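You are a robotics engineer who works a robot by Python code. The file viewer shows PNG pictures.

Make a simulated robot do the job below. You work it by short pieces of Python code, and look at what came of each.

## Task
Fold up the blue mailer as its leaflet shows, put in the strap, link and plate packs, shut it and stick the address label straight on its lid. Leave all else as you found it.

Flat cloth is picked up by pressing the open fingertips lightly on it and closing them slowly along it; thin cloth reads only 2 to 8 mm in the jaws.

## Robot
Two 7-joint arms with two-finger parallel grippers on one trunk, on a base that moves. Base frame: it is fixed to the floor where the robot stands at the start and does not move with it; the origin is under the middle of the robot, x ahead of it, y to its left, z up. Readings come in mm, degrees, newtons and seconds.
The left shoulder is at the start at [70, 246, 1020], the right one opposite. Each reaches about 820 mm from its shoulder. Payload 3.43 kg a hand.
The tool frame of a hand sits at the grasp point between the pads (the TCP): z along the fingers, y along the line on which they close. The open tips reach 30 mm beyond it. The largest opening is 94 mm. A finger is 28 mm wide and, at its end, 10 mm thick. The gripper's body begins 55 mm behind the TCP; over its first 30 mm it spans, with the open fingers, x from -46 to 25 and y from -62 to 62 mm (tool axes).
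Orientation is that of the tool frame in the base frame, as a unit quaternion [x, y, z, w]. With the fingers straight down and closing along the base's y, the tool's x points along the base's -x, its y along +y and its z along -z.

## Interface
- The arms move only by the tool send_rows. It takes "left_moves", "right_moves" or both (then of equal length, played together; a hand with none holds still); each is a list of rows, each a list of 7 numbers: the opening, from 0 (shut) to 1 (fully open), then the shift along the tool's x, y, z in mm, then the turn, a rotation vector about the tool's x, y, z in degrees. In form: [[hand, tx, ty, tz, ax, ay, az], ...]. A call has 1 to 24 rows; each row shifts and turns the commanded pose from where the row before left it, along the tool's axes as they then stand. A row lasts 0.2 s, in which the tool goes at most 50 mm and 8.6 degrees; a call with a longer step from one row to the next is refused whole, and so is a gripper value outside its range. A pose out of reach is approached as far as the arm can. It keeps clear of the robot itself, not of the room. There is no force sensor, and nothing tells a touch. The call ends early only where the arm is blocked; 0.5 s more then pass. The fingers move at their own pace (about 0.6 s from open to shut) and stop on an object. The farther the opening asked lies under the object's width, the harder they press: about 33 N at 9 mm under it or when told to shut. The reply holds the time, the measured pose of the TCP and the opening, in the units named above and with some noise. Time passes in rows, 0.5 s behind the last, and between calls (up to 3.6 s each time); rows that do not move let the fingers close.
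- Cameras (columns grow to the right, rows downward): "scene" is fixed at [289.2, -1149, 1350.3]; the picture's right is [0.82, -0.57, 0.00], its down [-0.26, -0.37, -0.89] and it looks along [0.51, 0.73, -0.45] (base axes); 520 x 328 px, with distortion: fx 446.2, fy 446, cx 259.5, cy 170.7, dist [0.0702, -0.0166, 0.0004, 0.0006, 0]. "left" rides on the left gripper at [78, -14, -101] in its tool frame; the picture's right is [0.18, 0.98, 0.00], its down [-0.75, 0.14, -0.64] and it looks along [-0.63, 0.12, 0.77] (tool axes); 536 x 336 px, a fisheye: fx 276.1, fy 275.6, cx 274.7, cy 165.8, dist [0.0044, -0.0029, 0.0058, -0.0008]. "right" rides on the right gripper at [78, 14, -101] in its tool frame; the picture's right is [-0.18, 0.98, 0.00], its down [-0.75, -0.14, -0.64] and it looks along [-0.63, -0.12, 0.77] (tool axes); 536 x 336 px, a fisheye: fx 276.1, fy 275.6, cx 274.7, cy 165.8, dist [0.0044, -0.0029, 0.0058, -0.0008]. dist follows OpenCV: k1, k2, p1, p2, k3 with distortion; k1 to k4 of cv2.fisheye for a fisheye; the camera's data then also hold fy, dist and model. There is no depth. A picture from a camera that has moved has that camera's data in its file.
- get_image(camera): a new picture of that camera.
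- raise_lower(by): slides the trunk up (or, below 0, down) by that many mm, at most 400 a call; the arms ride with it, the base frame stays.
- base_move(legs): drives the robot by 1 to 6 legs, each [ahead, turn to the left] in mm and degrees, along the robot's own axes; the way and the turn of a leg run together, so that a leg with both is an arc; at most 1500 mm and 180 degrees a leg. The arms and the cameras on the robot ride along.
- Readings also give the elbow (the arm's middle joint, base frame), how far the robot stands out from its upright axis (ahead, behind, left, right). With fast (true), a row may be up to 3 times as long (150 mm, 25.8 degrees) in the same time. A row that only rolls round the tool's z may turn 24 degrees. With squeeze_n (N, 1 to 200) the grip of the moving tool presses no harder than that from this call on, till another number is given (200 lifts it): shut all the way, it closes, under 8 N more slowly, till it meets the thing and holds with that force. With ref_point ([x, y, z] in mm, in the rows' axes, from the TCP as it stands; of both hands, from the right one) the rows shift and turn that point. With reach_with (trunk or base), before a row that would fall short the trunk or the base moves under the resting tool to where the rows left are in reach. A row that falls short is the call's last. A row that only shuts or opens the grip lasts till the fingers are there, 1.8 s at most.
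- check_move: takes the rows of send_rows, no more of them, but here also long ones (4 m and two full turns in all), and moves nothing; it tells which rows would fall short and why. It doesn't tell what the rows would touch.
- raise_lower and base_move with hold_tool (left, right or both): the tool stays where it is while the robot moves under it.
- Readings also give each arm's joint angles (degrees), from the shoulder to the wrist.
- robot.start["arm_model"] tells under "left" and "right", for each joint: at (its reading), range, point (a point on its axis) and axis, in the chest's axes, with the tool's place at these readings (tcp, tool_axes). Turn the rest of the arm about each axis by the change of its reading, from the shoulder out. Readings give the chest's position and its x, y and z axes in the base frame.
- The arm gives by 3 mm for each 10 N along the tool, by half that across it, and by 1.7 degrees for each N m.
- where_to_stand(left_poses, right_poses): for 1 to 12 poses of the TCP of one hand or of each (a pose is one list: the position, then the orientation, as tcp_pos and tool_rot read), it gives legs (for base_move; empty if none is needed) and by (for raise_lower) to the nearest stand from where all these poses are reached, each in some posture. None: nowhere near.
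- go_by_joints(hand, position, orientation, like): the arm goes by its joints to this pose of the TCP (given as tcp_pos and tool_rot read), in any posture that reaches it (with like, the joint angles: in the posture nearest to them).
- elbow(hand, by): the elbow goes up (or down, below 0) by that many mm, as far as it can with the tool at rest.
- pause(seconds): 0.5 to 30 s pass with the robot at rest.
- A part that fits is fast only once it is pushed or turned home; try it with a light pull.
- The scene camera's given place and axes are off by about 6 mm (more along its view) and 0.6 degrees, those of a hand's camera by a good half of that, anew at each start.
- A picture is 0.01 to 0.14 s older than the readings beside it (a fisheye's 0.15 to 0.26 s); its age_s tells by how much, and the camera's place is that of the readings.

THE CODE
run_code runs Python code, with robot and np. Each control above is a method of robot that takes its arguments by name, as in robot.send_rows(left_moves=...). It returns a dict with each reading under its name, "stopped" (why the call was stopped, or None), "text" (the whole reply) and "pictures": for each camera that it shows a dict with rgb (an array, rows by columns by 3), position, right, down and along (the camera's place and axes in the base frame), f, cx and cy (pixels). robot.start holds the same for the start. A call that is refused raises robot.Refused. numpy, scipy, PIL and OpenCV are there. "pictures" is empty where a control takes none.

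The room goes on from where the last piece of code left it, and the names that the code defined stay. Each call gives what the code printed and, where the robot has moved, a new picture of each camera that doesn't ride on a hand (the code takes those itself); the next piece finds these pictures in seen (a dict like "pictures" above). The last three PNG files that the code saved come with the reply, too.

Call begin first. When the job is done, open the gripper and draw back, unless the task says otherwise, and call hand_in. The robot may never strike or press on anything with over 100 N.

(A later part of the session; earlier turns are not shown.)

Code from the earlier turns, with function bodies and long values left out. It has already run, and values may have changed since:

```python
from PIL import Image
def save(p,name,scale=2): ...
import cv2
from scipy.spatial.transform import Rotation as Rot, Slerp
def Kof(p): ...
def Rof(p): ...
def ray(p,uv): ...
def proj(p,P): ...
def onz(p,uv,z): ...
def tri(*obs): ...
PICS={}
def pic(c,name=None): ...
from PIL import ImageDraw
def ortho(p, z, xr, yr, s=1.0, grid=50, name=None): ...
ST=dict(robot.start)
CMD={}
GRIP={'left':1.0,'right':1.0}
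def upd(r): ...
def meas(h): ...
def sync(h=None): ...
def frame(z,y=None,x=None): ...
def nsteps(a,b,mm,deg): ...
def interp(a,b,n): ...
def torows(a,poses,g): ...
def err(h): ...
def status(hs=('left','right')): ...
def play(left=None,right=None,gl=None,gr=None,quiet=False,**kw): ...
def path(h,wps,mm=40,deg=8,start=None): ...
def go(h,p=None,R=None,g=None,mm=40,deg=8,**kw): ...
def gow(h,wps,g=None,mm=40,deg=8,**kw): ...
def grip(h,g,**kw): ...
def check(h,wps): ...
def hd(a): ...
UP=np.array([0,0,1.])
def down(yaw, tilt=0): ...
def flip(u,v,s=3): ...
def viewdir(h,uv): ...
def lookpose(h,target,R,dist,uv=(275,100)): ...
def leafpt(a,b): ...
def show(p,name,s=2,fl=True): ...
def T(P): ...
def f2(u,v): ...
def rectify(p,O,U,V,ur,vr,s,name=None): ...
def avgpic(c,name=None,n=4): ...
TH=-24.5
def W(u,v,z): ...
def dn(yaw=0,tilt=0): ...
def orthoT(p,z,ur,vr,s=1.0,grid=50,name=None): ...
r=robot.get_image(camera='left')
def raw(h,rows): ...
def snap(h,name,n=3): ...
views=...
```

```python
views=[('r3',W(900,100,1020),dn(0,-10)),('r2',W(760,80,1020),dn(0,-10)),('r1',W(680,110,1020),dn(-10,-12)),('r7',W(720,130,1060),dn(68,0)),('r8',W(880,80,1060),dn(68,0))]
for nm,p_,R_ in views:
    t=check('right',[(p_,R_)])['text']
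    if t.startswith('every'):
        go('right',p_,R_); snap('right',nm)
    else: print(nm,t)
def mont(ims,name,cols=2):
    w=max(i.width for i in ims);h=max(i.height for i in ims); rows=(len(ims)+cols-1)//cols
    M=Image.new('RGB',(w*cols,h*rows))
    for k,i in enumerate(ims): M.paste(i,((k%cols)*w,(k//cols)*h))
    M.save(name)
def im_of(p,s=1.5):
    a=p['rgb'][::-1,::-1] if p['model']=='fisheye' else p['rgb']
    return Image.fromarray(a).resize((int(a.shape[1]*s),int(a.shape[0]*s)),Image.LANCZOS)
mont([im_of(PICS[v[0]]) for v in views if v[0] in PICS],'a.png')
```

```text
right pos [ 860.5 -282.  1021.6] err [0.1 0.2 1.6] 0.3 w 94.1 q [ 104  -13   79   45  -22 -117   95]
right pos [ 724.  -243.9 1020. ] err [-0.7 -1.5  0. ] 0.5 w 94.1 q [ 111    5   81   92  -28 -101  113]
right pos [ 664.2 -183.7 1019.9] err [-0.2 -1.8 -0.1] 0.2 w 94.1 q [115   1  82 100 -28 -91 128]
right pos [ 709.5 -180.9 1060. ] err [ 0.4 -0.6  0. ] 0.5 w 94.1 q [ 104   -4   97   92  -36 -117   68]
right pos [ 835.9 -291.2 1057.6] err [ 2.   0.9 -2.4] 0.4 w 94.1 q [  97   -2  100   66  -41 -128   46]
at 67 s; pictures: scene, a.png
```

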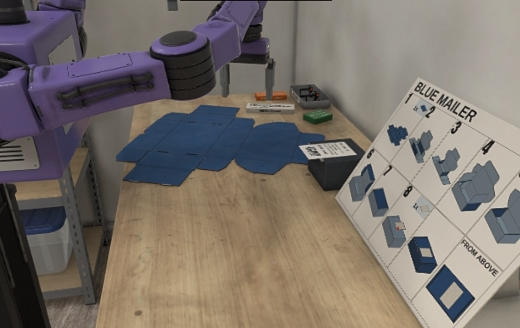

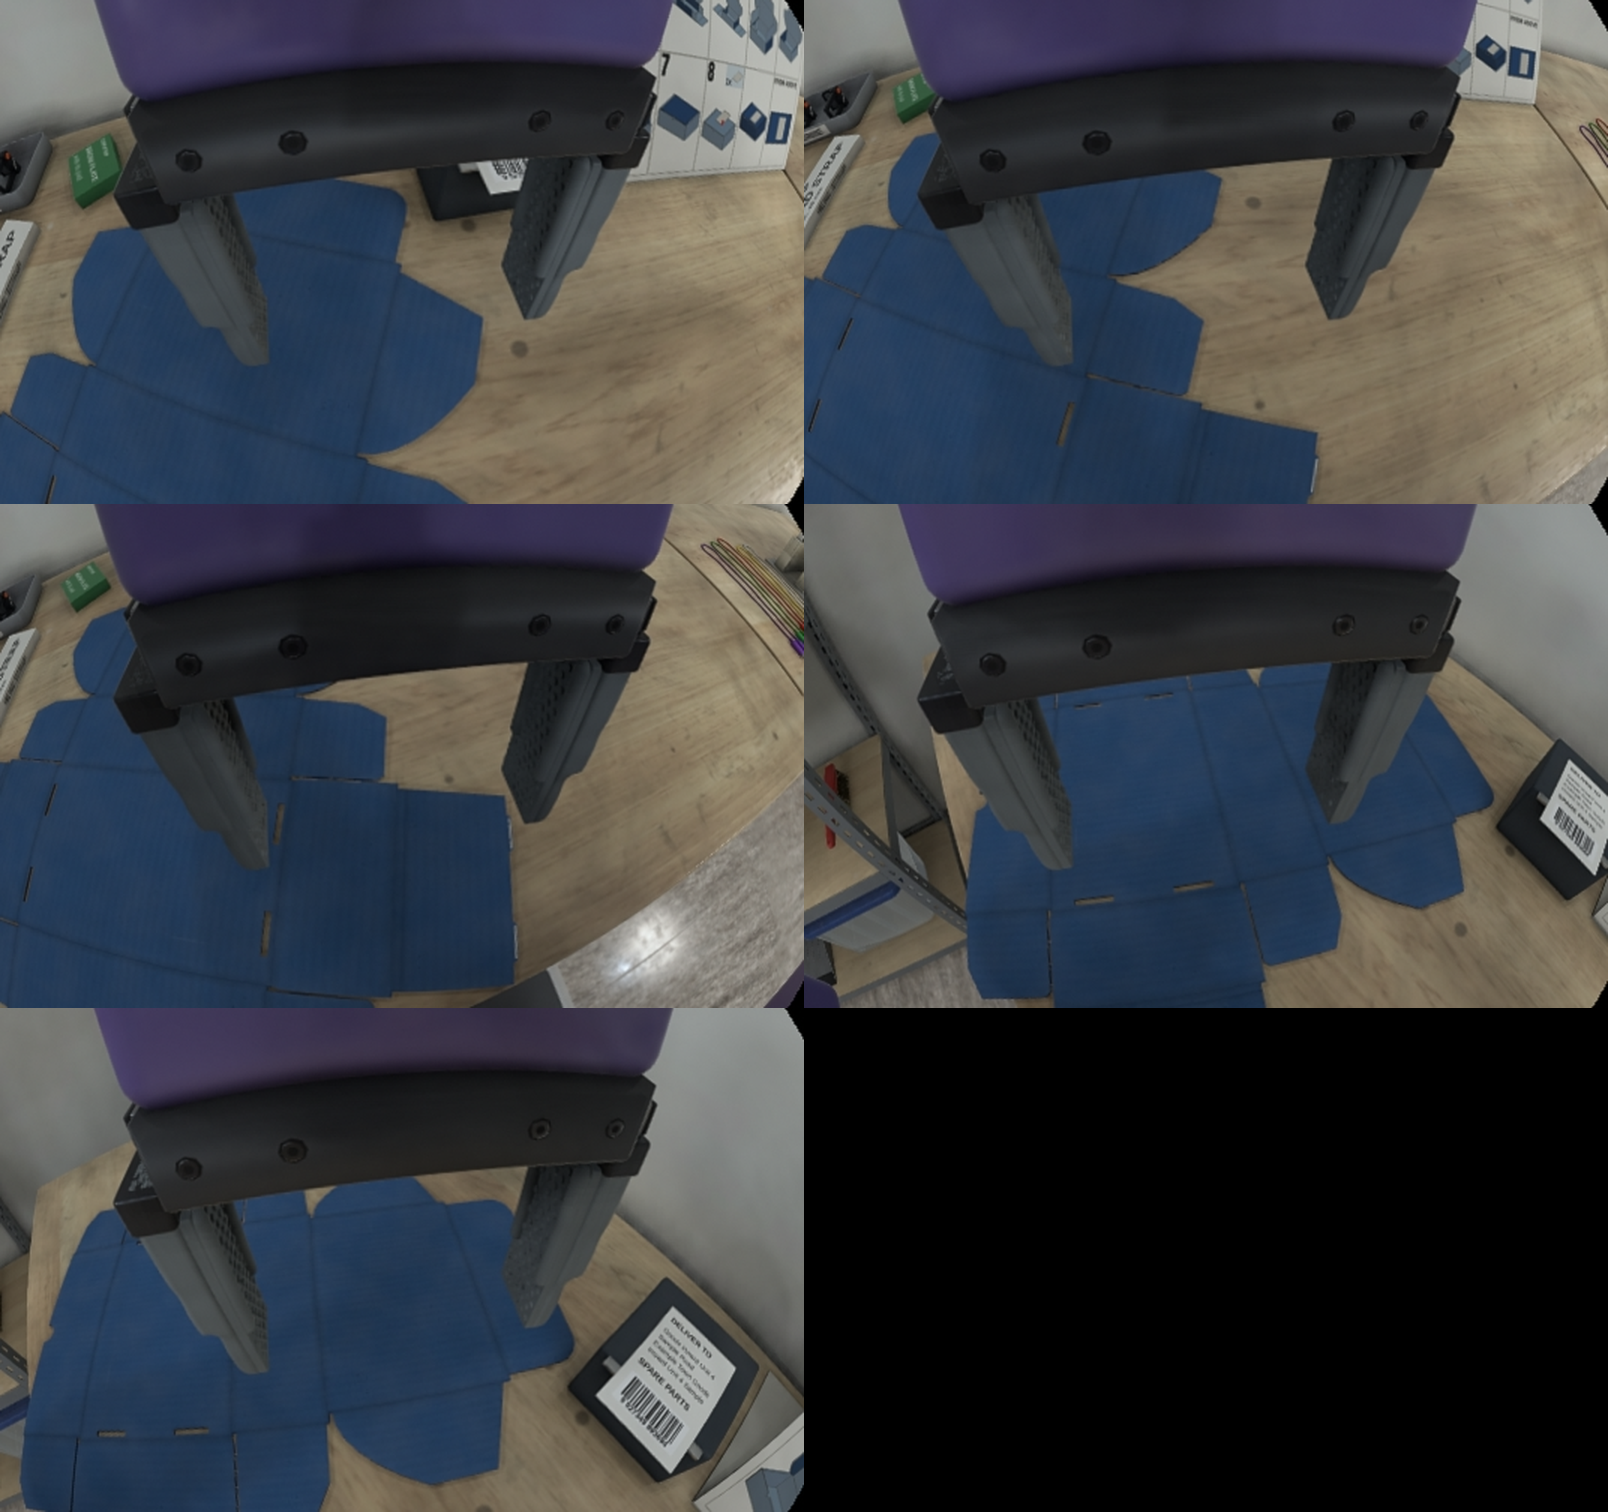

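```python
go('right',W(760,-250,1120),dn(20,0))
viewsL=[('l1',W(760,480,1040),dn(-22,-10)),('l2',W(660,330,1040),dn(-22,-12)),('l3',W(850,300,1040),dn(-22,-5)),('l4',W(860,150,1040),dn(-60,0)),('l5',W(700,130,1040),dn(-70,-5)),('l6',W(700,380,1060),dn(-100,0)),('l7',W(780,420,1060),dn(45,0))]
for nm,p_,R_ in viewsL:
    t=check('left',[(p_,R_)])['text']
    if t.startswith('every'):
        go('left',p_,R_); snap('left',nm)
    else: print(nm,t)
mont([im_of(PICS[v[0]]) for v in viewsL if v[0] in PICS],'a.png')
```

```text
right pos [ 589.2 -542.1 1120.7] err [1.3 0.6 0.7] 0.4 w 94.1 q [ 121   67   88  123  -16 -132   87]
left pos [ 893.5  119.1 1038.9] err [ 2.9 -2.5 -1.1] 0.4 w 94.1 q [148  -9 -48 108  42 -73 -55]
l2 left hand would fall short: row 1 (row 1: the arm would meet the robot's body; short by 53.0 mm and 0.0 degrees; another posture of the arm reaches the last pose; with reach_with the robot looks for a place from which the rows are in reach)
left pos [ 899.9  -80.7 1039.4] err [ 2.  -1.2 -0.6] 0.5 w 94.1 q [157 -12 -17 106  37 -71 -23]
left pos [ 847.3 -219.5 1036.8] err [ 2.5  0.6 -3.2] 0.4 w 94.1 q [161 -10   7 106  26 -64 -37]
left pos [ 693.3 -171.3 1041.3] err [2.4 0.7 1.3] 0.4 w 94.1 q [170  24  36 136 -14 -70   5]
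left pos [ 800.3   54.1 1059.8] err [ 5.7 -1.4 -0.2] 0.4 w 94.1 q [ 151  106   56  133   -6 -165   10]
left pos [ 887.4   57.7 1059.3] err [ 3.5 -1.  -0.7] 0.7 w 94.1 q [ 130   91   69  115  -30 -138  122]
at 84 s; pictures: scene, a.png
```

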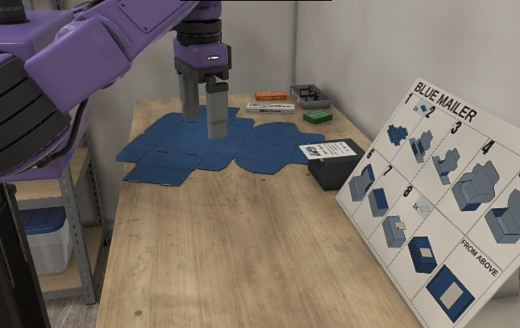

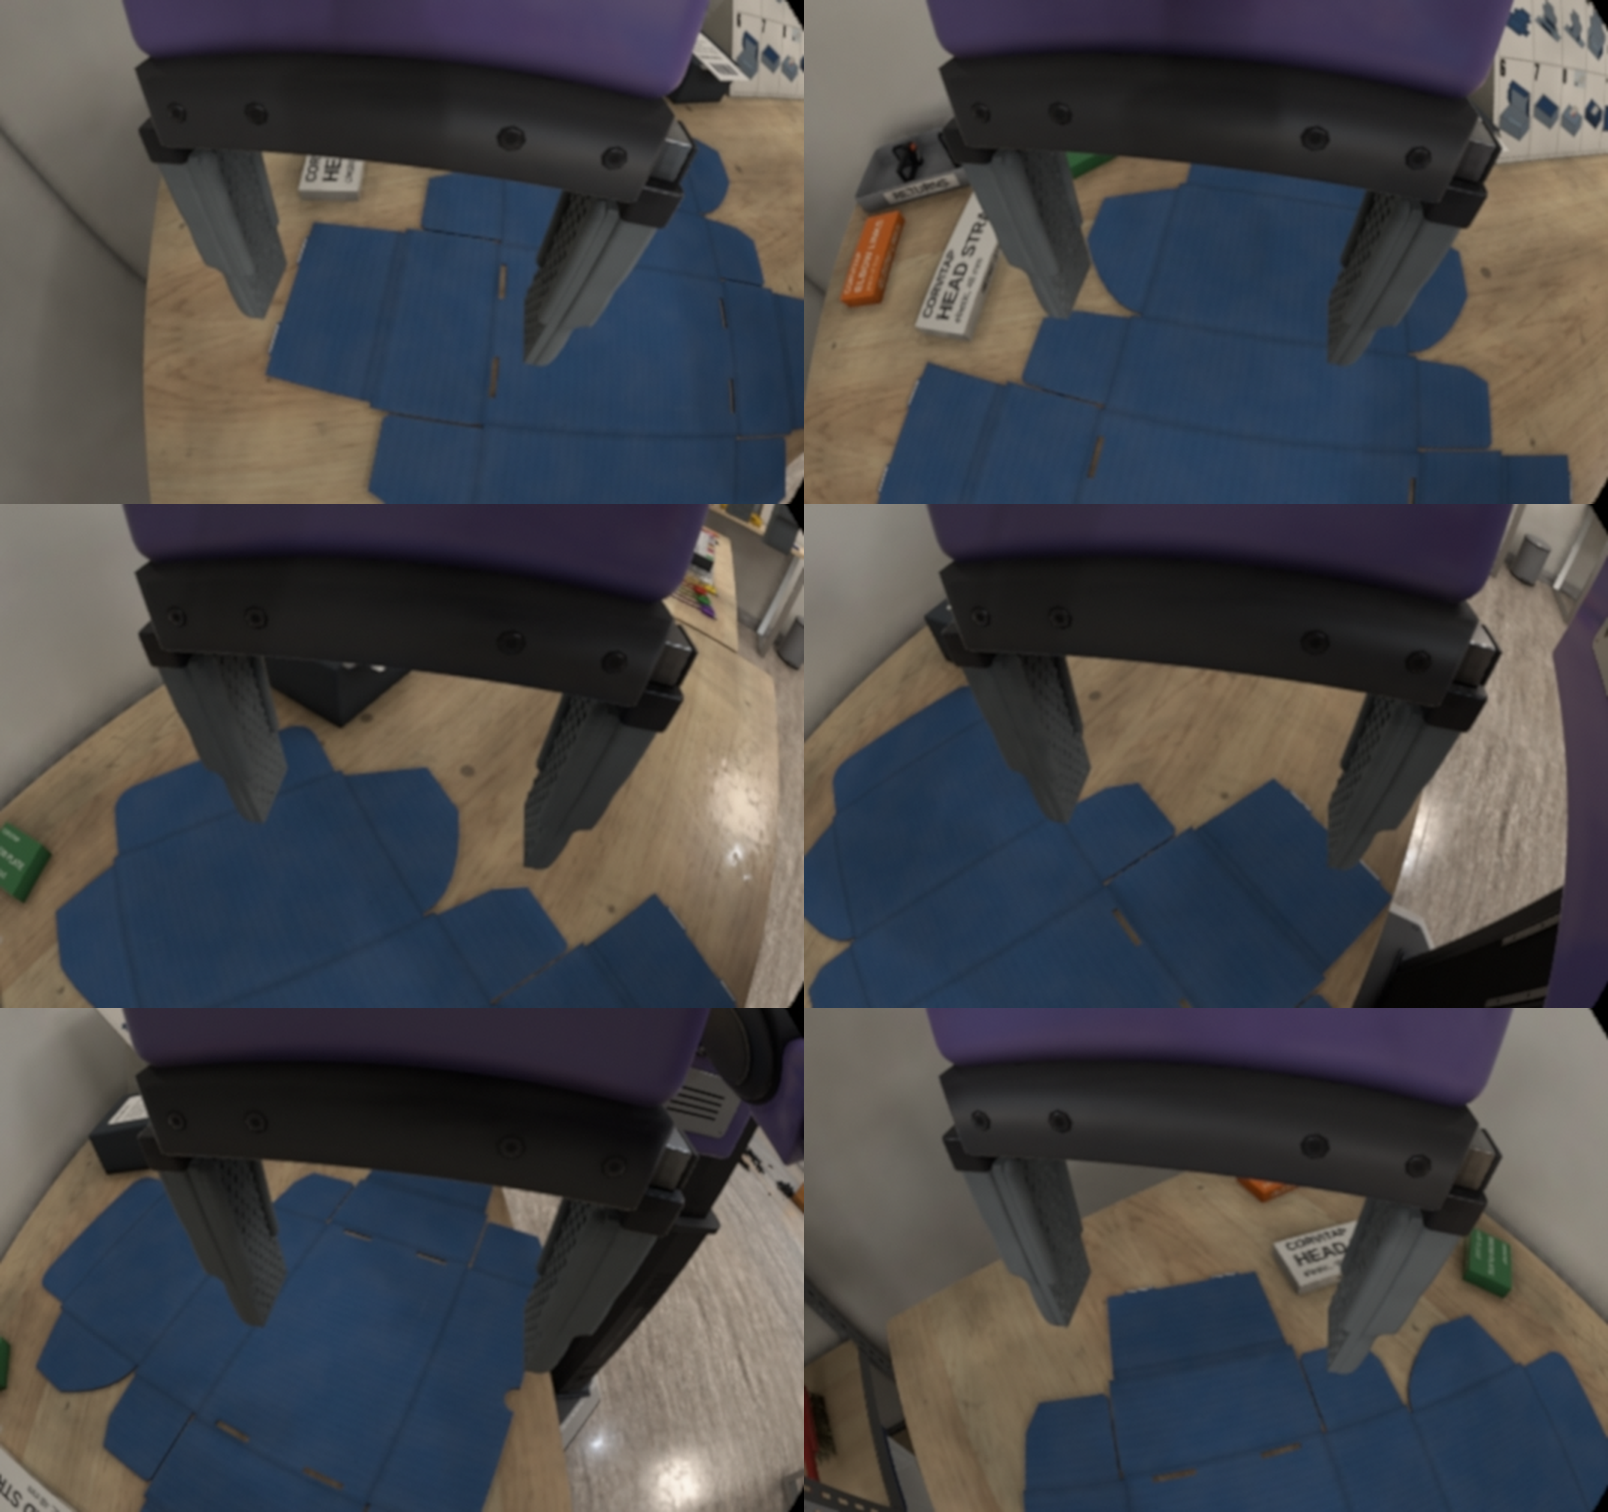

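```python
from scipy.optimize import least_squares
from scipy import ndimage as ndi
# gripper masks, in flipped 3x pictures
polyL=[(230,0),(1440,0),(1385,200),(1410,300),(1380,410),(1330,480),(1200,680),(1160,690),(1110,745),(1035,745),(1035,590),(1110,395),(545,320),(590,520),(540,650),(480,650),(400,540),(265,300),(255,130)]
polyR=[(170,0),(1365,0),(1325,130),(1315,300),(1275,350),(1185,550),(1145,570),(1095,650),(1035,652),(988,530),(1035,335),(490,398),(548,600),(550,742),(478,738),(375,640),(260,470),(212,390),(235,200)]
MASK={}
for h,poly in(('left',polyL),('right',polyR)):
    m=Image.new('L',(1608,1008),255); ImageDraw.Draw(m).polygon(poly,fill=0)
    m=np.array(m.resize((536,336),Image.BILINEAR))[::-1,::-1]>250
    yy,xx=np.mgrid[:336,:536]; m&=np.hypot(xx-274.7,yy-165.8)<270; m[:3]=0;m[-3:]=0;m[:,:3]=0;m[:,-3:]=0
    MASK[h]=m
def blue(rgb):
    a=rgb.astype(np.float32); return np.clip(((a[...,2]-a[...,0])/(a.sum(-1)+20)+0.02)/0.2,-1,1)
CAL={'left':np.zeros(6),'right':np.zeros(6),'scene':np.zeros(6)}
def corr(p,h=None,c=None):
    h=h or p.get('hand','scene'); c=CAL[h] if c is None else c
    R=Rof(p); q=dict(p); q['position']=p['position']+c[:3]@R
    u,_,vt=np.linalg.svd(R); R=u@vt
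    R2=Rot.from_rotvec(np.radians(c[3:6])).as_matrix()@R; q['right'],q['down'],q['along']=R2; return q
names=['r1','r2','r3','r7','r8','l1','l3','l4','l5','l6','l7']
uu,vv=np.meshgrid(np.arange(590,1150,2.),np.arange(-25,590,2.))
def samp(p,img,P):
    uv=proj(p,P); return ndi.map_coordinates(img,[uv[:,1],uv[:,0]],order=1,cval=0)
Pg=uu.reshape(-1,1)*hd(TH)+vv.reshape(-1,1)*hd(TH+90)
ok=~((uu>900)&(vv>400)|(uu>1090)&(vv>300)|(uu>1000)&(vv<50)).reshape(-1)
Pg=Pg[ok]
FE={n:ndi.gaussian_filter(blue(PICS[n]['rgb']),1.6 if n[0]=='r' else 1.2) for n in names}
V=np.array([samp(PICS[n],ndi.binary_erosion(MASK[PICS[n]['hand']],iterations=5).astype(float),Pg+UP*850)>0.99 for n in names])
F=np.array([samp(PICS[n],FE[n],Pg+UP*850) for n in names]); mu=(F*V).sum(0)/np.maximum(V.sum(0),1)
sel=(V.sum(0)>=2)&(np.abs(mu)<0.7); Ps=Pg[sel];Vs=V[:,sel]; print(sel.sum())
def res(x):
    F=np.array([samp(corr(PICS[n],c=x[0:6] if n[0]=='l' else x[6:12]),FE[n],Ps+UP*x[12]) for n in names])
    mu=(F*Vs).sum(0)/Vs.sum(0); return np.r_[(F-mu)[Vs],x[0:3]*.3,x[3:6]*3,x[6:9]*.3,x[9:12]*3]
x0=np.r_[np.zeros(12),850.]
o=least_squares(res,x0,diff_step=None,x_scale=np.r_[[1,1,1,.2,.2,.2]*2,1],loss='soft_l1',f_scale=0.3,jac=lambda x:np.array([(res(x+d)-res(x-d))/(2*d.max()) for d in np.diag(np.r_[[.3,.3,.3,.05,.05,.05]*2,.3])]).T,max_nfev=20)
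print(np.round(o.x,2).tolist(),np.std(res(x0)),np.std(o.fun))
```

```text
19785
[3.03, -5.94, 2.24, 0.36, 0.02, 0.31, 1.67, -3.72, 1.24, 0.04, 0.14, 0.07, 849.83] 0.14678214989067956 0.08886503969891249
at 84 s; pictures: none, as the robot has not moved
```

```python
CAL['left']=o.x[0:6].copy();CAL['right']=o.x[6:12].copy()
def mosaic(names,O,U,Vv,ur,vr,s):
    Wd=int((ur[1]-ur[0])*s);H=int((vr[1]-vr[0])*s)
    A,B=np.meshgrid(ur[0]+(np.arange(Wd)+.5)/s,vr[1]-(np.arange(H)+.5)/s); P=(O+A[...,None]*U+B[...,None]*Vv).reshape(-1,3)
    acc=np.zeros((H,Wd,3));ws=np.zeros((H,Wd))
    for n in names:
        p=corr(PICS[n]); uv=proj(p,P).astype(np.float32).reshape(H,Wd,2)
        im=cv2.remap(p['rgb'],uv[...,0],uv[...,1],cv2.INTER_CUBIC).astype(float)
        m=cv2.remap(np.clip(ndi.distance_transform_edt(MASK[p['hand']])/10,0,1).astype(np.float32),uv[...,0],uv[...,1],cv2.INTER_LINEAR)
        d=np.linalg.norm(P-p['position'],axis=1).reshape(H,Wd); w=m*(300/d)**8*(6 if p['hand']=='right' else 1)
        acc+=im*w[...,None];ws+=w
    return (acc/np.maximum(ws,1e-9)[...,None]).clip(0,255).astype(np.uint8)
def gridim(a,ur,vr,s,g=20,gain=1.0):
    im=Image.fromarray((a.astype(float)*gain).clip(0,255).astype(np.uint8)); d=ImageDraw.Draw(im,'RGBA'); Wd,H=im.size
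    for x in range(int(np.ceil(ur[0]/g))*g,int(ur[1]),g):
        u=(x-ur[0])*s; d.line([(u,0),(u,H)],fill=(255,255,0,45)); d.text((u+1,1),str(x),fill=(255,0,0,255))
    for y in range(int(np.ceil(vr[0]/g))*g,int(vr[1]),g):
        v=(vr[1]-y)*s; d.line([(0,v),(Wd,v)],fill=(255,255,0,45)); d.text((1,v),str(y),fill=(255,0,0,255))
    return im
BO=W(748,286,850); BY=-22.0
a=mosaic(names,BO,hd(TH+BY-90),hd(TH+BY),(-310,310),(-190,400),2.4); gridim(a,(-310,310),(-190,400),2.4,20,1.5).save('a.png')
def overlay(p,segs,s=3,pts=None):
    fl=p['model']=='fisheye'; im=im_of(p,s); d=ImageDraw.Draw(im); H,Wd=p['rgb'].shape[:2]
    def px(P):
        uv=proj(p,P); return [(((Wd-.5-u) if fl else u+.5)*s,((H-.5-v) if fl else v+.5)*s) for u,v in uv]
    for sg in segs:
        col='red'
        if isinstance(sg,tuple): sg,col=sg
        sg=np.array(sg,float); P=np.concatenate([np.linspace(sg[i],sg[i+1],8) for i in range(len(sg)-1)]); d.line(px(P),fill=col,width=1)
    return im
ims=[]
for n in('l3','r3'):
    p=PICS[n]; t,R=p['tcp']; segs=[t+R.apply([[14,y,-20],[14,y,0],[7,y,30],[-7,y,30],[-14,y,0],[-14,y,-20]]) for y in(-47,47)]
    i1=overlay(corr(p),segs); i2=overlay(p,[(s_,'lime') for s_ in segs]); ims.append(Image.blend(i1,i2,.5).crop((300,350,1300,800)))
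mont(ims,'b.png',1)
```

```text
at 84 s; pictures: a.png, b.png
```

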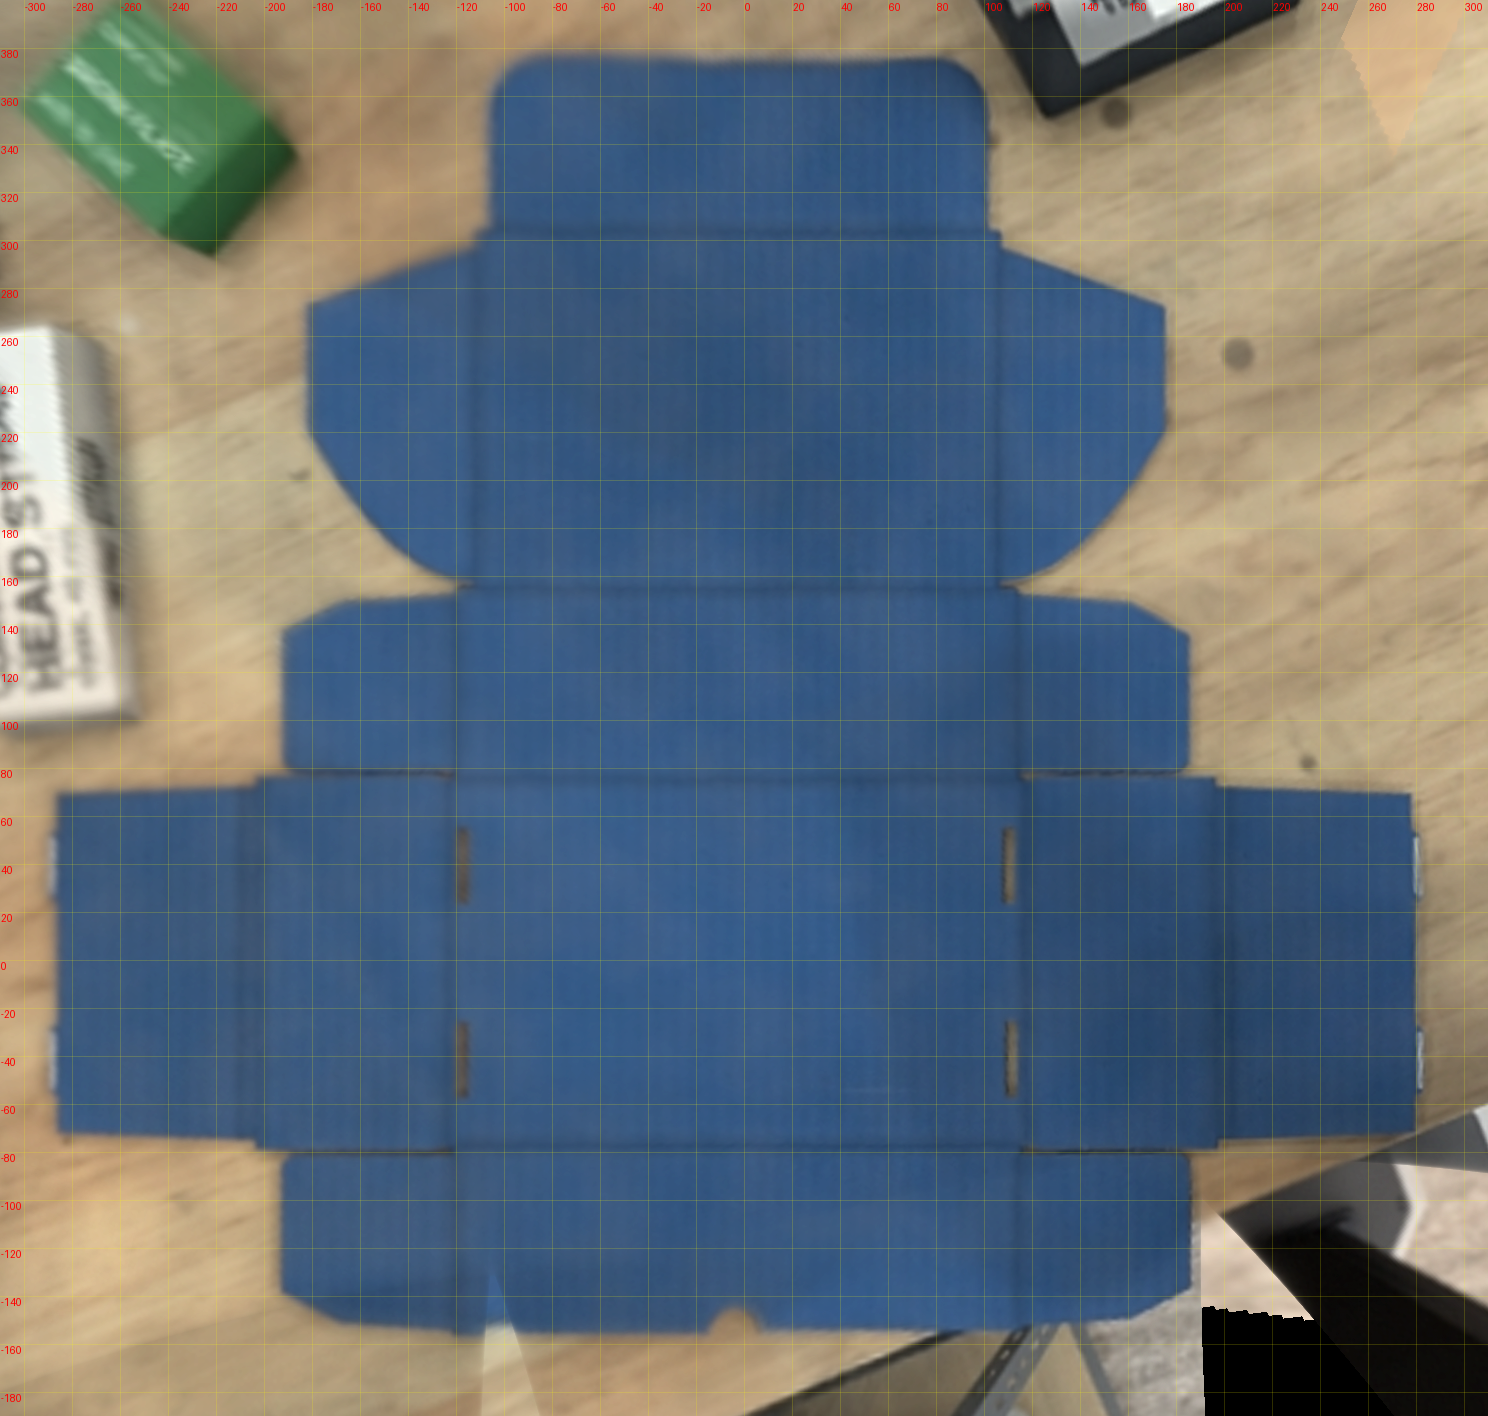

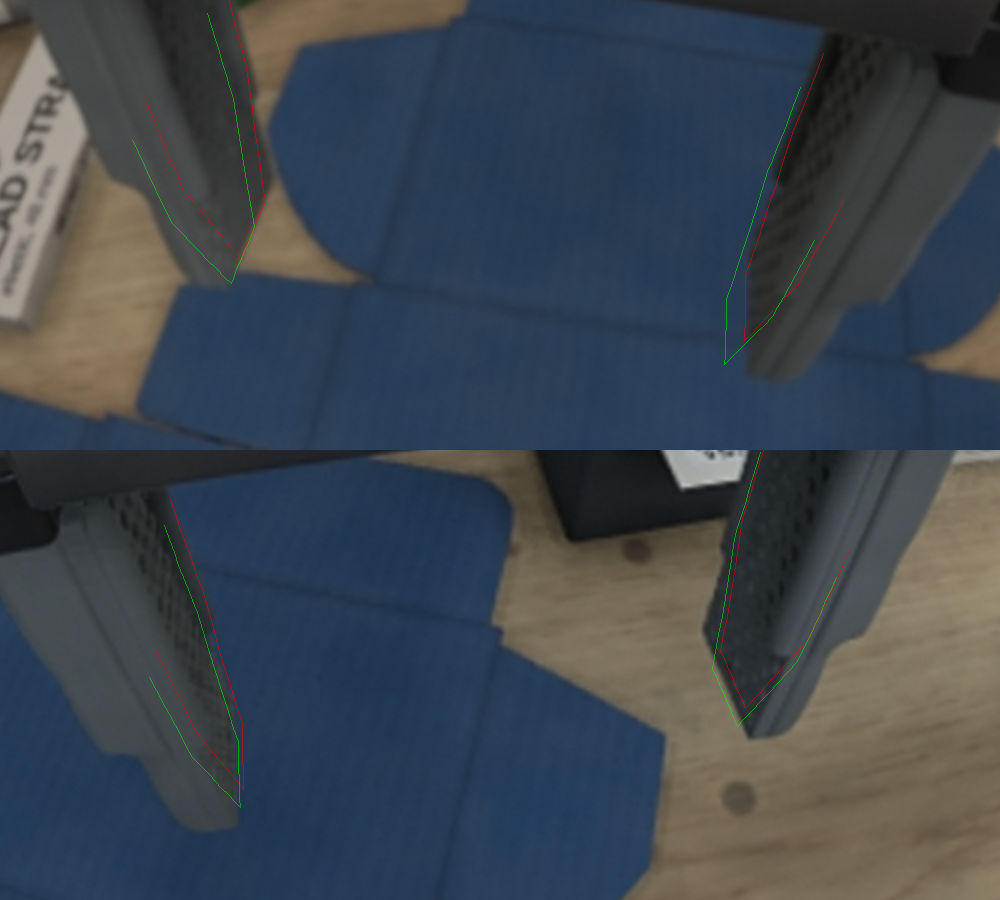

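```python
ims=[]
for n in ['r1','l5','l6','r7']:
    ims.append(orthoT(corr(PICS[n]),848.3,(500,640),(-150,650),2,20))
mont(ims,'a.png',1)
orthoT(corr(PICS['r8']),848.3,(900,1250),(-250,200),2.5,20,'b.png')
AM=robot.start['arm_model']
def fk(h,q):
    m=AM[h]; Rt=np.eye(3); pt=np.zeros(3); pts=[];axs=[]
    for i in range(7):
        ax=np.array(m['axis'][i]); ax=ax/np.linalg.norm(ax); p=np.array(m['point'][i])
        pts.append(Rt@p+pt); axs.append(Rt@ax)
        Ri=Rot.from_rotvec(ax*np.radians(q[i]-m['at'][i])).as_matrix()
        pt=Rt@(p-Ri@p)+pt; Rt=Rt@Ri
    return Rt@np.array(m['tcp'])+pt, Rt@np.array(m['tool_axes']).T, np.array(pts), np.array(axs)
def chest(): return np.array(ST['chest position']), np.array(ST['chest axes']).T
for h in('left','right'):
    p,R,pts,_=fk(h,ST[h+'_joint angles']); c,C=chest(); print(T(c+C@p),T(meas(h)[0]),T(c+C@pts[3]),T(ST[h+'_elbow']))
print(T(np.r_[ST['robot x, y, heading'][:2],0]),ST['stands out'])
```

```text
[ 781.6  421.  1059.4] [ 783.5  420.7 1059.5] [ 482.9  531.3 1145.2] [ 484.2  529.7 1148.2]
[ 760.7 -249.6 1120.6] [ 760.5 -249.3 1120. ] [ 569.9 -507.2 1210. ] [ 570.1 -507.3 1209.5]
[383.   -3.9   0. ] [448.0, 272.0, 599.0, 567.0]
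at 84 s; pictures: a.png, b.png
```

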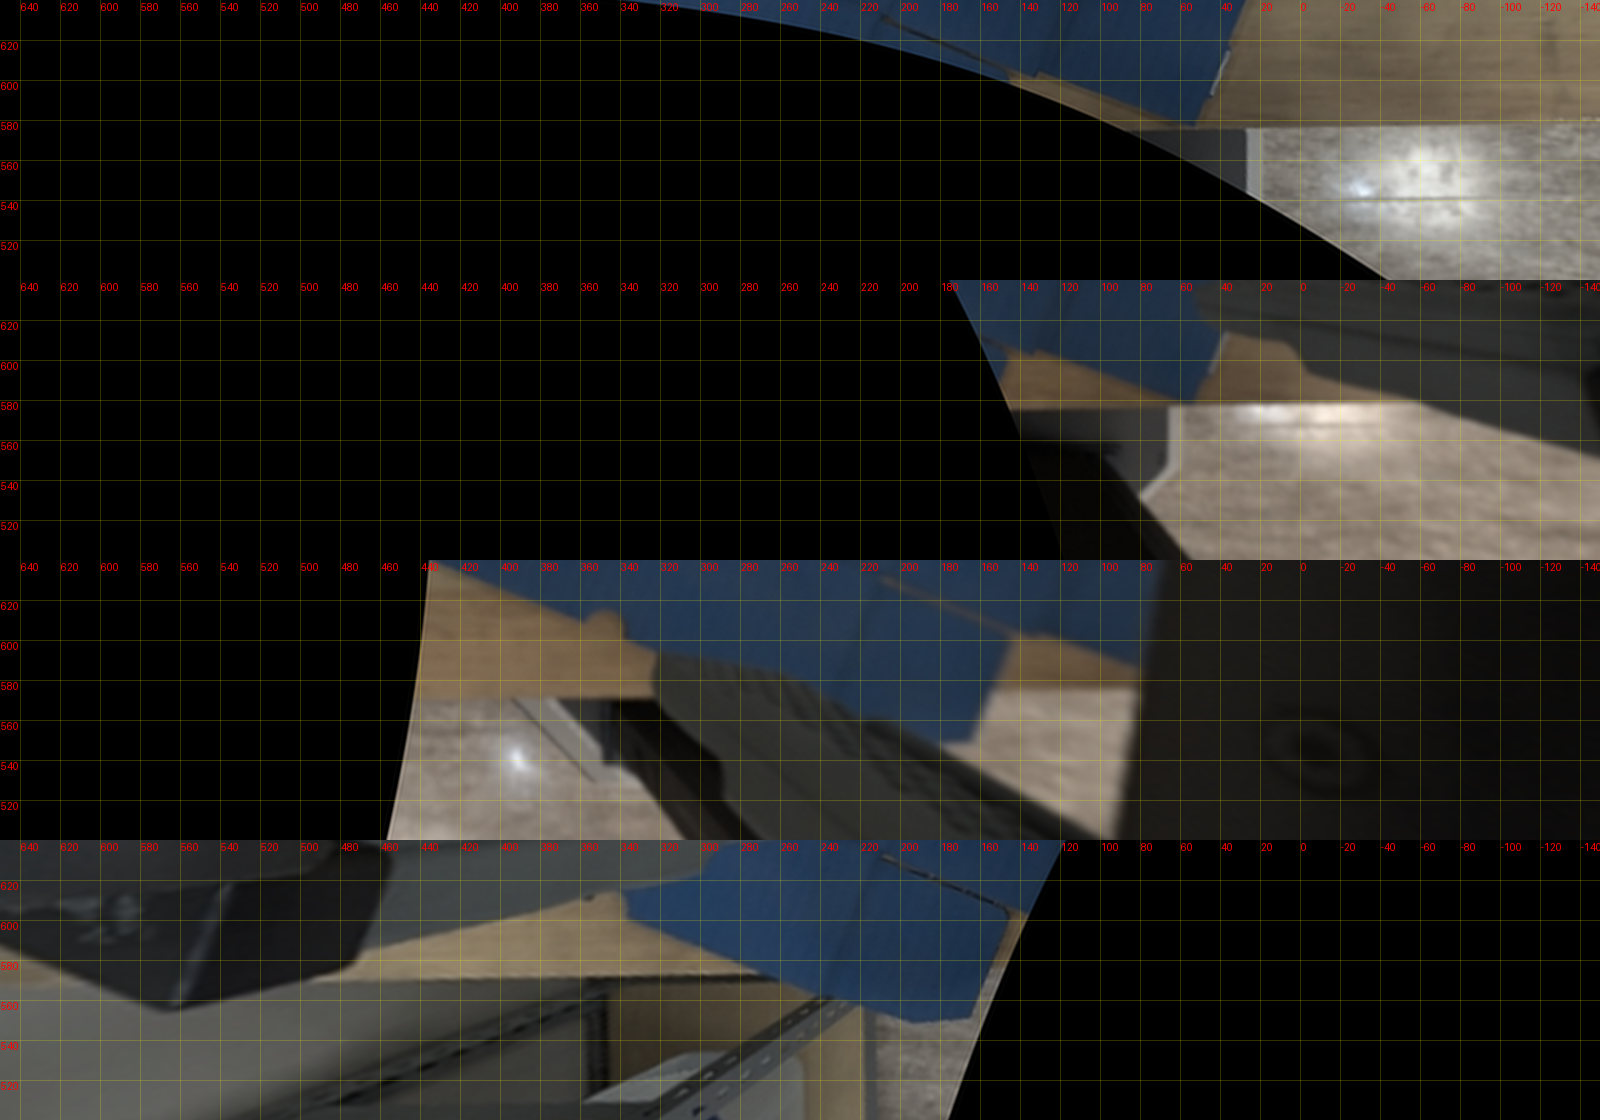

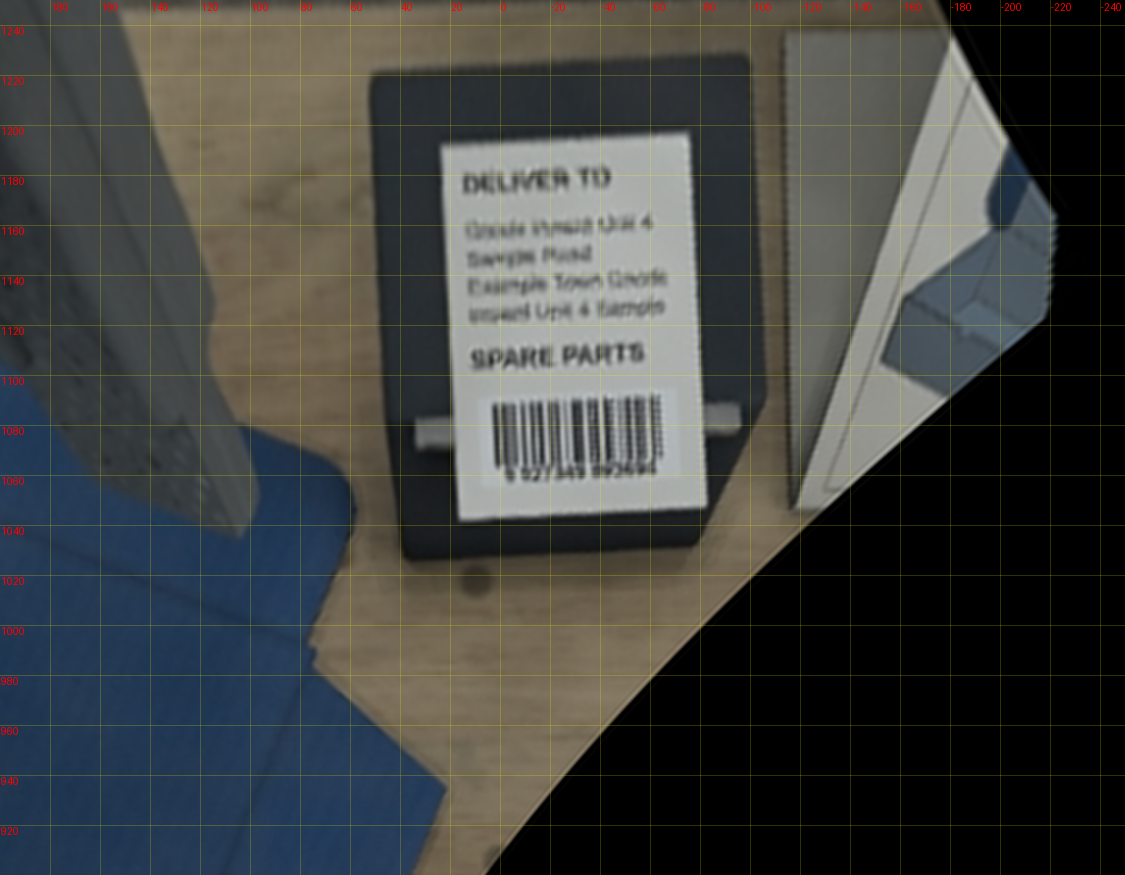

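```python
TH=-23.5
go('left',W(800,300,1060),dn(0,0))
print(T(ST['left_elbow']),ST['stands out'])
r=robot.base_move(legs=[[-170,1.5]]); upd(r); sync(); print(r['stopped'],ST['robot x, y, heading'],T(np.r_[ST['robot x, y, heading'][:2],0]))
go('left',W(720,130,1000),dn(0,0))
ps=lookpose('right',W(720,130,1060),dn(90,60),330,(275,90)); print(T(ps[0]),check('right',[ps])['text'])
```

```text
left pos [ 854.8  -45.7 1060. ] err [ 1.5 -1.8  0. ] 0.2 w 94.1 q [ 127   78   69  120  -32 -124   88]
[ 536.5  519.4 1184.2] [461.0, 272.0, 594.0, 567.0]
None [192.9, -93.0, -23.6] [214.1  -4.6   0. ]
left pos [ 714.3 -169.3  995.9] err [ 2.2 -1.4 -4.1] 0.5 w 94.1 q [ 112   37   71   98  -43 -100   87]
[ 710.8  -58.3 1112.4] every row is in reach
at 90 s; pictures: scene
```

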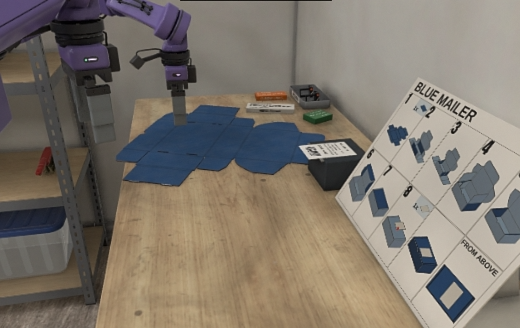

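```python
ps=lookpose('right',W(720,130,1060),dn(90,55),330,(275,90))
go('right',*ps); p=snap('right','g1'); t,R=meas('left'); p['other']=(t,R)
a=np.array(rectify(corr(p),t,R.apply([1,0,0]),R.apply([0,0,-1]),(-120,160),(-50,260),3)); gridim(a,(-120,160),(-50,260),3,20,1.5).save('a.png')
go('left',W(720,130,1000),dn(-90,0)); p=snap('right','g2'); t,R=meas('left'); p['other']=(t,R)
a=np.array(rectify(corr(p),t+R.apply([-14,0,0]),R.apply([0,1,0]),R.apply([0,0,-1]),(-120,120),(-50,260),3)); gridim(a,(-120,120),(-50,260),3,20,1.5).save('b.png')
grip('left',0); p=snap('right','g3'); t,R=meas('left'); p['other']=(t,R)
a=np.array(rectify(corr(p),t+R.apply([-14,0,0]),R.apply([0,1,0]),R.apply([0,0,-1]),(-120,120),(-50,260),3)); gridim(a,(-120,120),(-50,260),3,20,1.5).save('c.png')
```

```text
right pos [ 627.7 -343.9 1128.7] err [ 3. -1. -1.] 0.3 w 94.1 q [ 78  47 119 102 -38 -79 -16]
left pos [ 714.6 -168.4  997. ] err [ 2.5 -0.5 -3. ] 0.4 w 94.1 q [  96   39   89   98  -48 -113    6]
left pos [ 714.5 -168.2  997.1] err [ 2.4 -0.3 -2.9] 0.6 w 0.0 q [  96   39   89   98  -48 -113    6]
at 98 s; pictures: scene, a.png, b.png, c.png
```

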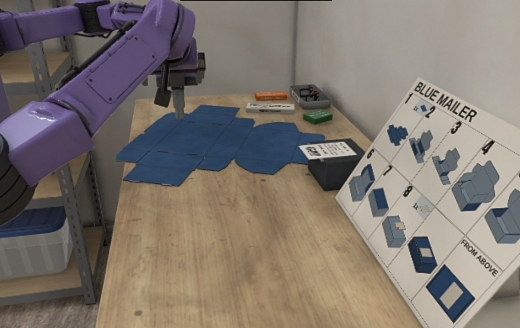

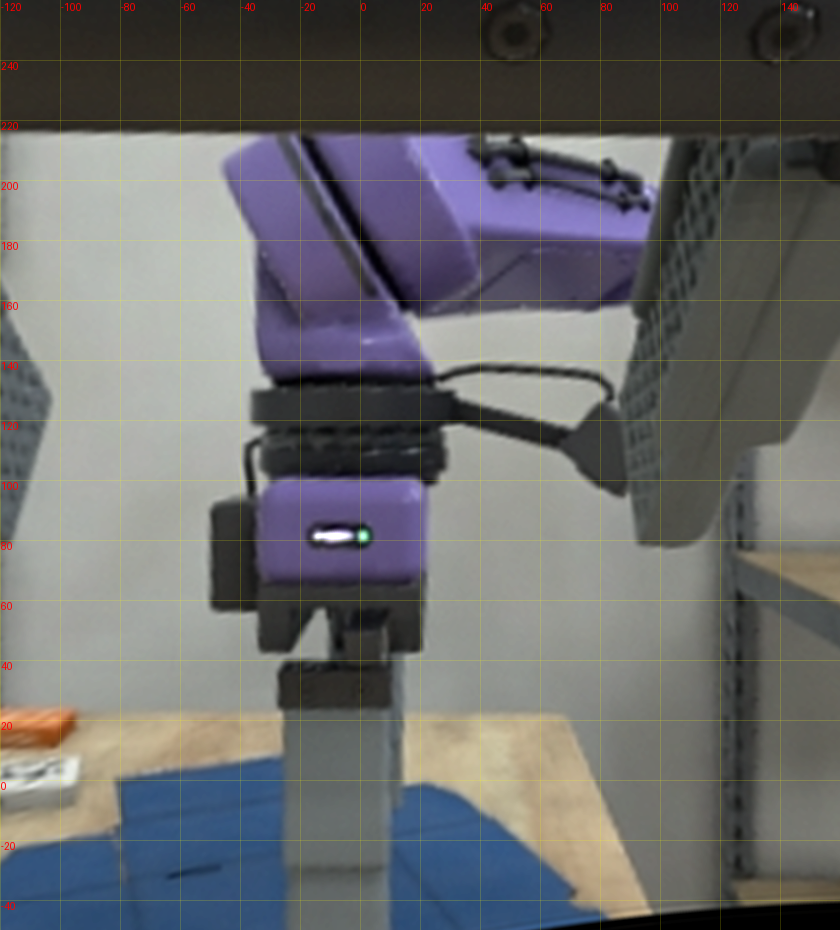

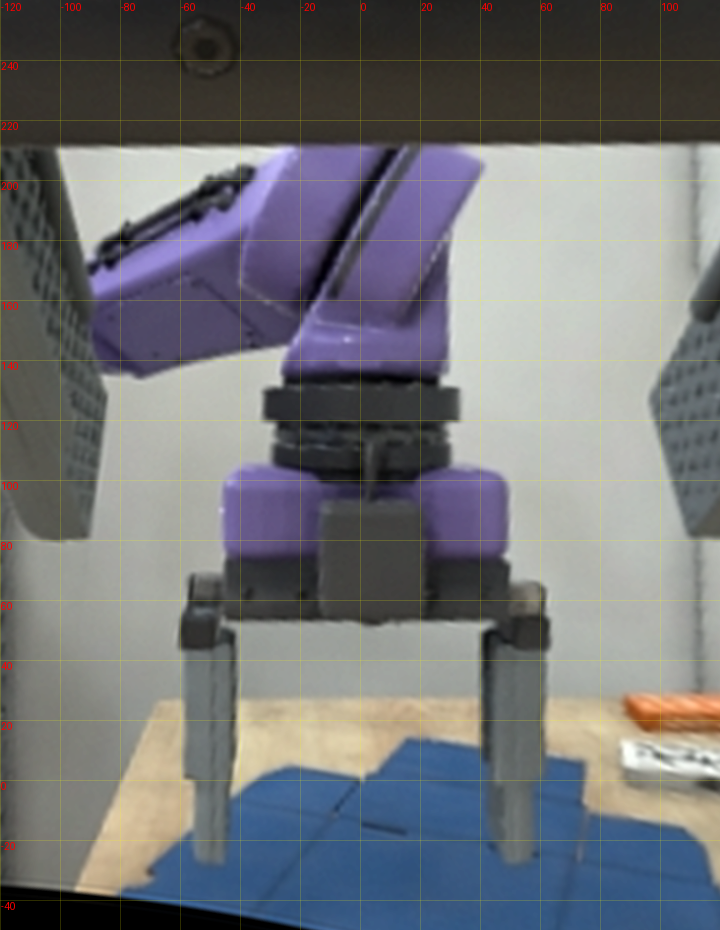

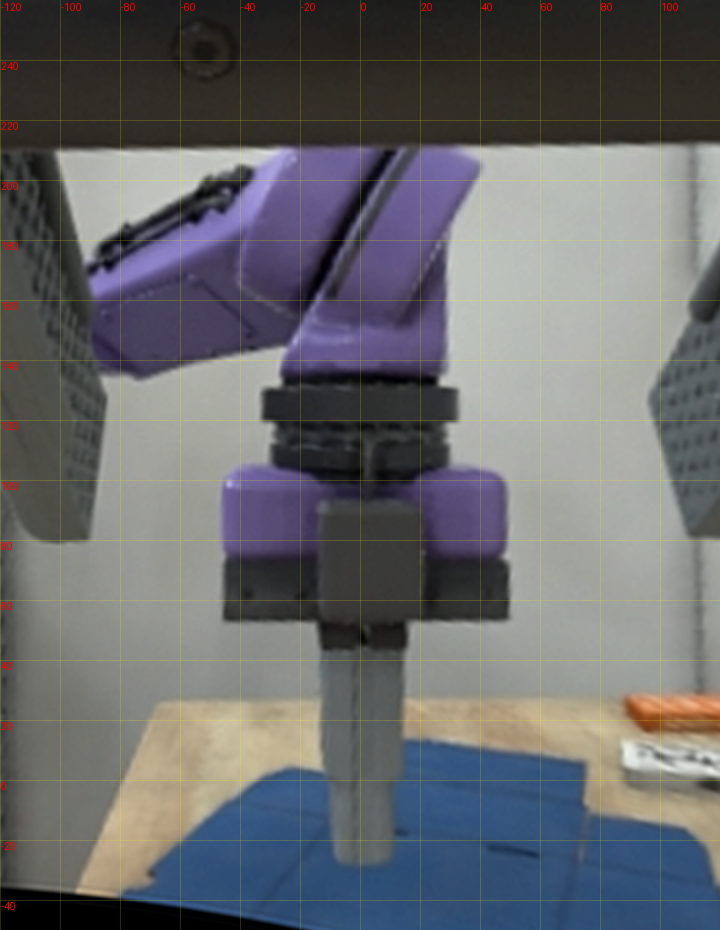

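```python
Z0=850.0
BP={'o':BO+hd(-24.5-22-90)*(-4.3)+hd(-24.5-22)*(-0.7),'yaw':-24.5-22+0.1}
def B(a,b,z=0): return np.r_[BP['o'][:2],Z0]+hd(BP['yaw']-90)*a+hd(BP['yaw'])*b+UP*z
def Bv(a,b,z): return hd(BP['yaw']-90)*a+hd(BP['yaw'])*b+UP*z
def toB(P):
    d=np.array(P,float)-np.r_[BP['o'][:2],Z0]; return np.stack([d@hd(BP['yaw']-90),d@hd(BP['yaw']),d[...,2]],-1)
def bd(yaw=0,tilt=0): return down(BP['yaw']+yaw,tilt)
def fine(h,tol=0.7,n=3,quiet=True):
    for i in range(n):
        p,R=meas(h); e=CMD[h][0]-p; rv=np.degrees((R.inv()*CMD[h][1]).as_rotvec())
        if np.linalg.norm(e)<tol and np.linalg.norm(rv)<0.35: break
        if np.linalg.norm(e)>12 or np.linalg.norm(rv)>3: print('fine: large error',e,rv); break
        k=0.75
        r=robot.send_rows(**{h+'_moves':[[GRIP[h]]+list(map(float,R.inv().apply(e)*k))+list(map(float,rv*k))]}); upd(r)
    if not quiet: status([h])
go('right',W(600,-260,1080),dn(20,10))
print(T(BP['o']))
go('left',B(0,20,60),bd(0,0),g=1.0); fine('left',quiet=False)
go('left',B(0,20,36),mm=10); fine('left',quiet=False)
for z in (33,31,30,29,28,27):
    go('left',B(0,20,z),quiet=True); print(z,toB(meas('left')[0]),err('left'))
```

```text
right pos [ 446.7 -480.2 1078.9] err [ 0.1 -2.5 -1.1] 0.2 w 94.1 q [ 108   76   96  131  -36 -119   77]
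[749.  290.2 850. ]
left pos [817.3 -60.5 906.6] err [ 1.6  0.5 -3.4] 0.4 w 94.0 q [ 94  50  78  87 -57 -98  43]
left pos [815.5 -61.6 909.3] err [-0.2 -0.6 -0.7] 0.3 w 94.0 q [ 94  50  78  88 -57 -98  44]
left pos [815.7 -61.8 885.1] err [ 0.  -0.8 -0.9] 0.2 w 94.0 q [ 92  50  77  87 -60 -94  42]
left pos [813.4 -61.9 887.2] err [-2.3 -0.9  1.2] 0.4 w 94.0 q [ 92  50  78  88 -60 -95  43]
33 [ 0.2 19.9 34. ] (array([-0.2, -0. ,  1. ]), 0.2)
31 [ 0.2 20.  33.5] (array([-0.2, -0.1,  2.5]), 0.4)
30 [-0.1 20.3 33.3] (array([ 0.3, -0.1,  3.3]), 0.2)
29 [-0.1 20.3 33.3] (array([ 0.3, -0.1,  4.3]), 0.2)
28 [-0.1 20.3 33.3] (array([ 0.3, -0.1,  5.3]), 0.2)
27 [-0.1 20.3 33.2] (array([ 0.3, -0.1,  6.2]), 0.2)
at 111 s; pictures: scene
```

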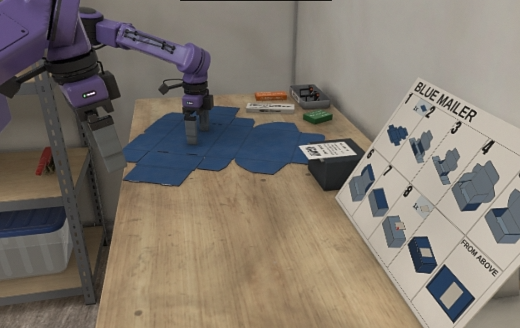

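```python
go('left',B(0,20,30.3))
p=snap('left','press1'); s1=pic('scene','s1')
go('left',CMD['left'][0]+W(-50,0,0),mm=10)
p2=snap('left','press2')
mont([im_of(p),im_of(p2)],'a.png')
```

```text
left pos [816.  -61.2 883.2] err [ 0.3 -0.2  2.9] 0.2 w 94.0 q [ 92  50  77  87 -60 -94  42]
left pos [771.1 -43.  883.9] err [ 1.3 -2.   3.6] 0.3 w 93.9 q [ 94  58  76 101 -62 -94  48]
at 114 s; pictures: scene, a.png
```

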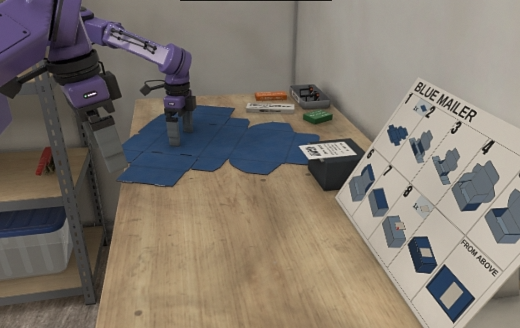

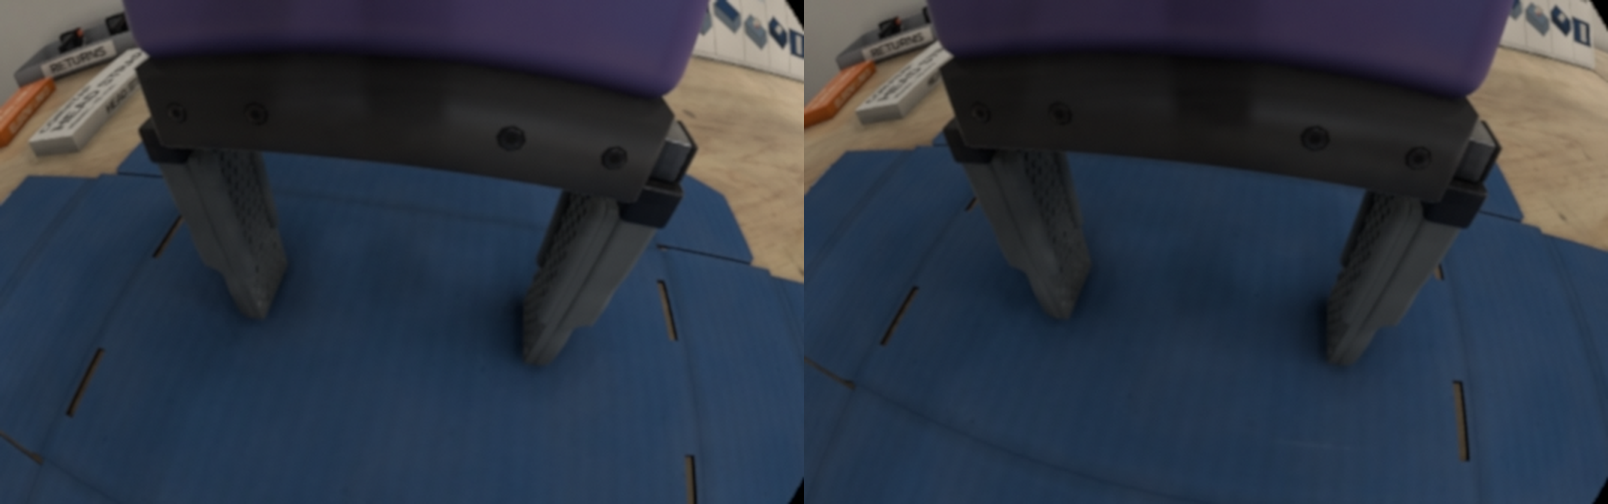

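```python
Z0=853.3
# refit the cameras with the blank's height fixed by the touch, and with the pressed picture
names2=names+['press1']; FE['press1']=ndi.gaussian_filter(blue(PICS['press1']['rgb']),3.0)
def res2(x): return res(np.r_[x,Z0])
o2=least_squares(res2,o.x[:12],x_scale=np.r_[[1,1,1,.2,.2,.2]*2],loss='soft_l1',f_scale=0.3,jac=lambda x:np.array([(res2(x+d)-res2(x-d))/(2*d.max()) for d in np.diag(np.r_[[.3,.3,.3,.05,.05,.05]*2])]).T,max_nfev=20)
print(np.round(o2.x,2).tolist(),np.std(o2.fun),o2.cost,o.cost)
ims=[]
for n,x in(('l3',o.x[:6]),('l3',o2.x[:6]),('r3',o.x[6:12]),('r3',o2.x[6:12])):
    p=PICS[n]; t,R=p['tcp']; segs=[t+R.apply([[14,y,-20],[14,y,30],[-14,y,30],[-14,y,-20]]) for y in(-47,47)]+[t+R.apply([[14,s*47,30],[14,s*57,30],[14,s*57,0],[14,s*61,0],[14,s*61,-30]]) for s in(-1,1)]
    ims.append(overlay(corr(p,c=x),segs,4).crop((400,500,1700,1050)))
mont(ims[:2],'a.png',1);mont(ims[2:],'b.png',1)
```

```text
[2.9, -3.74, -0.48, 0.36, 0.03, 0.28, 1.26, -2.1, -1.54, 0.09, 0.12, 0.08] 0.08904187108478696 281.6225176461027 279.50463883039833
at 114 s; pictures: a.png, b.png
```

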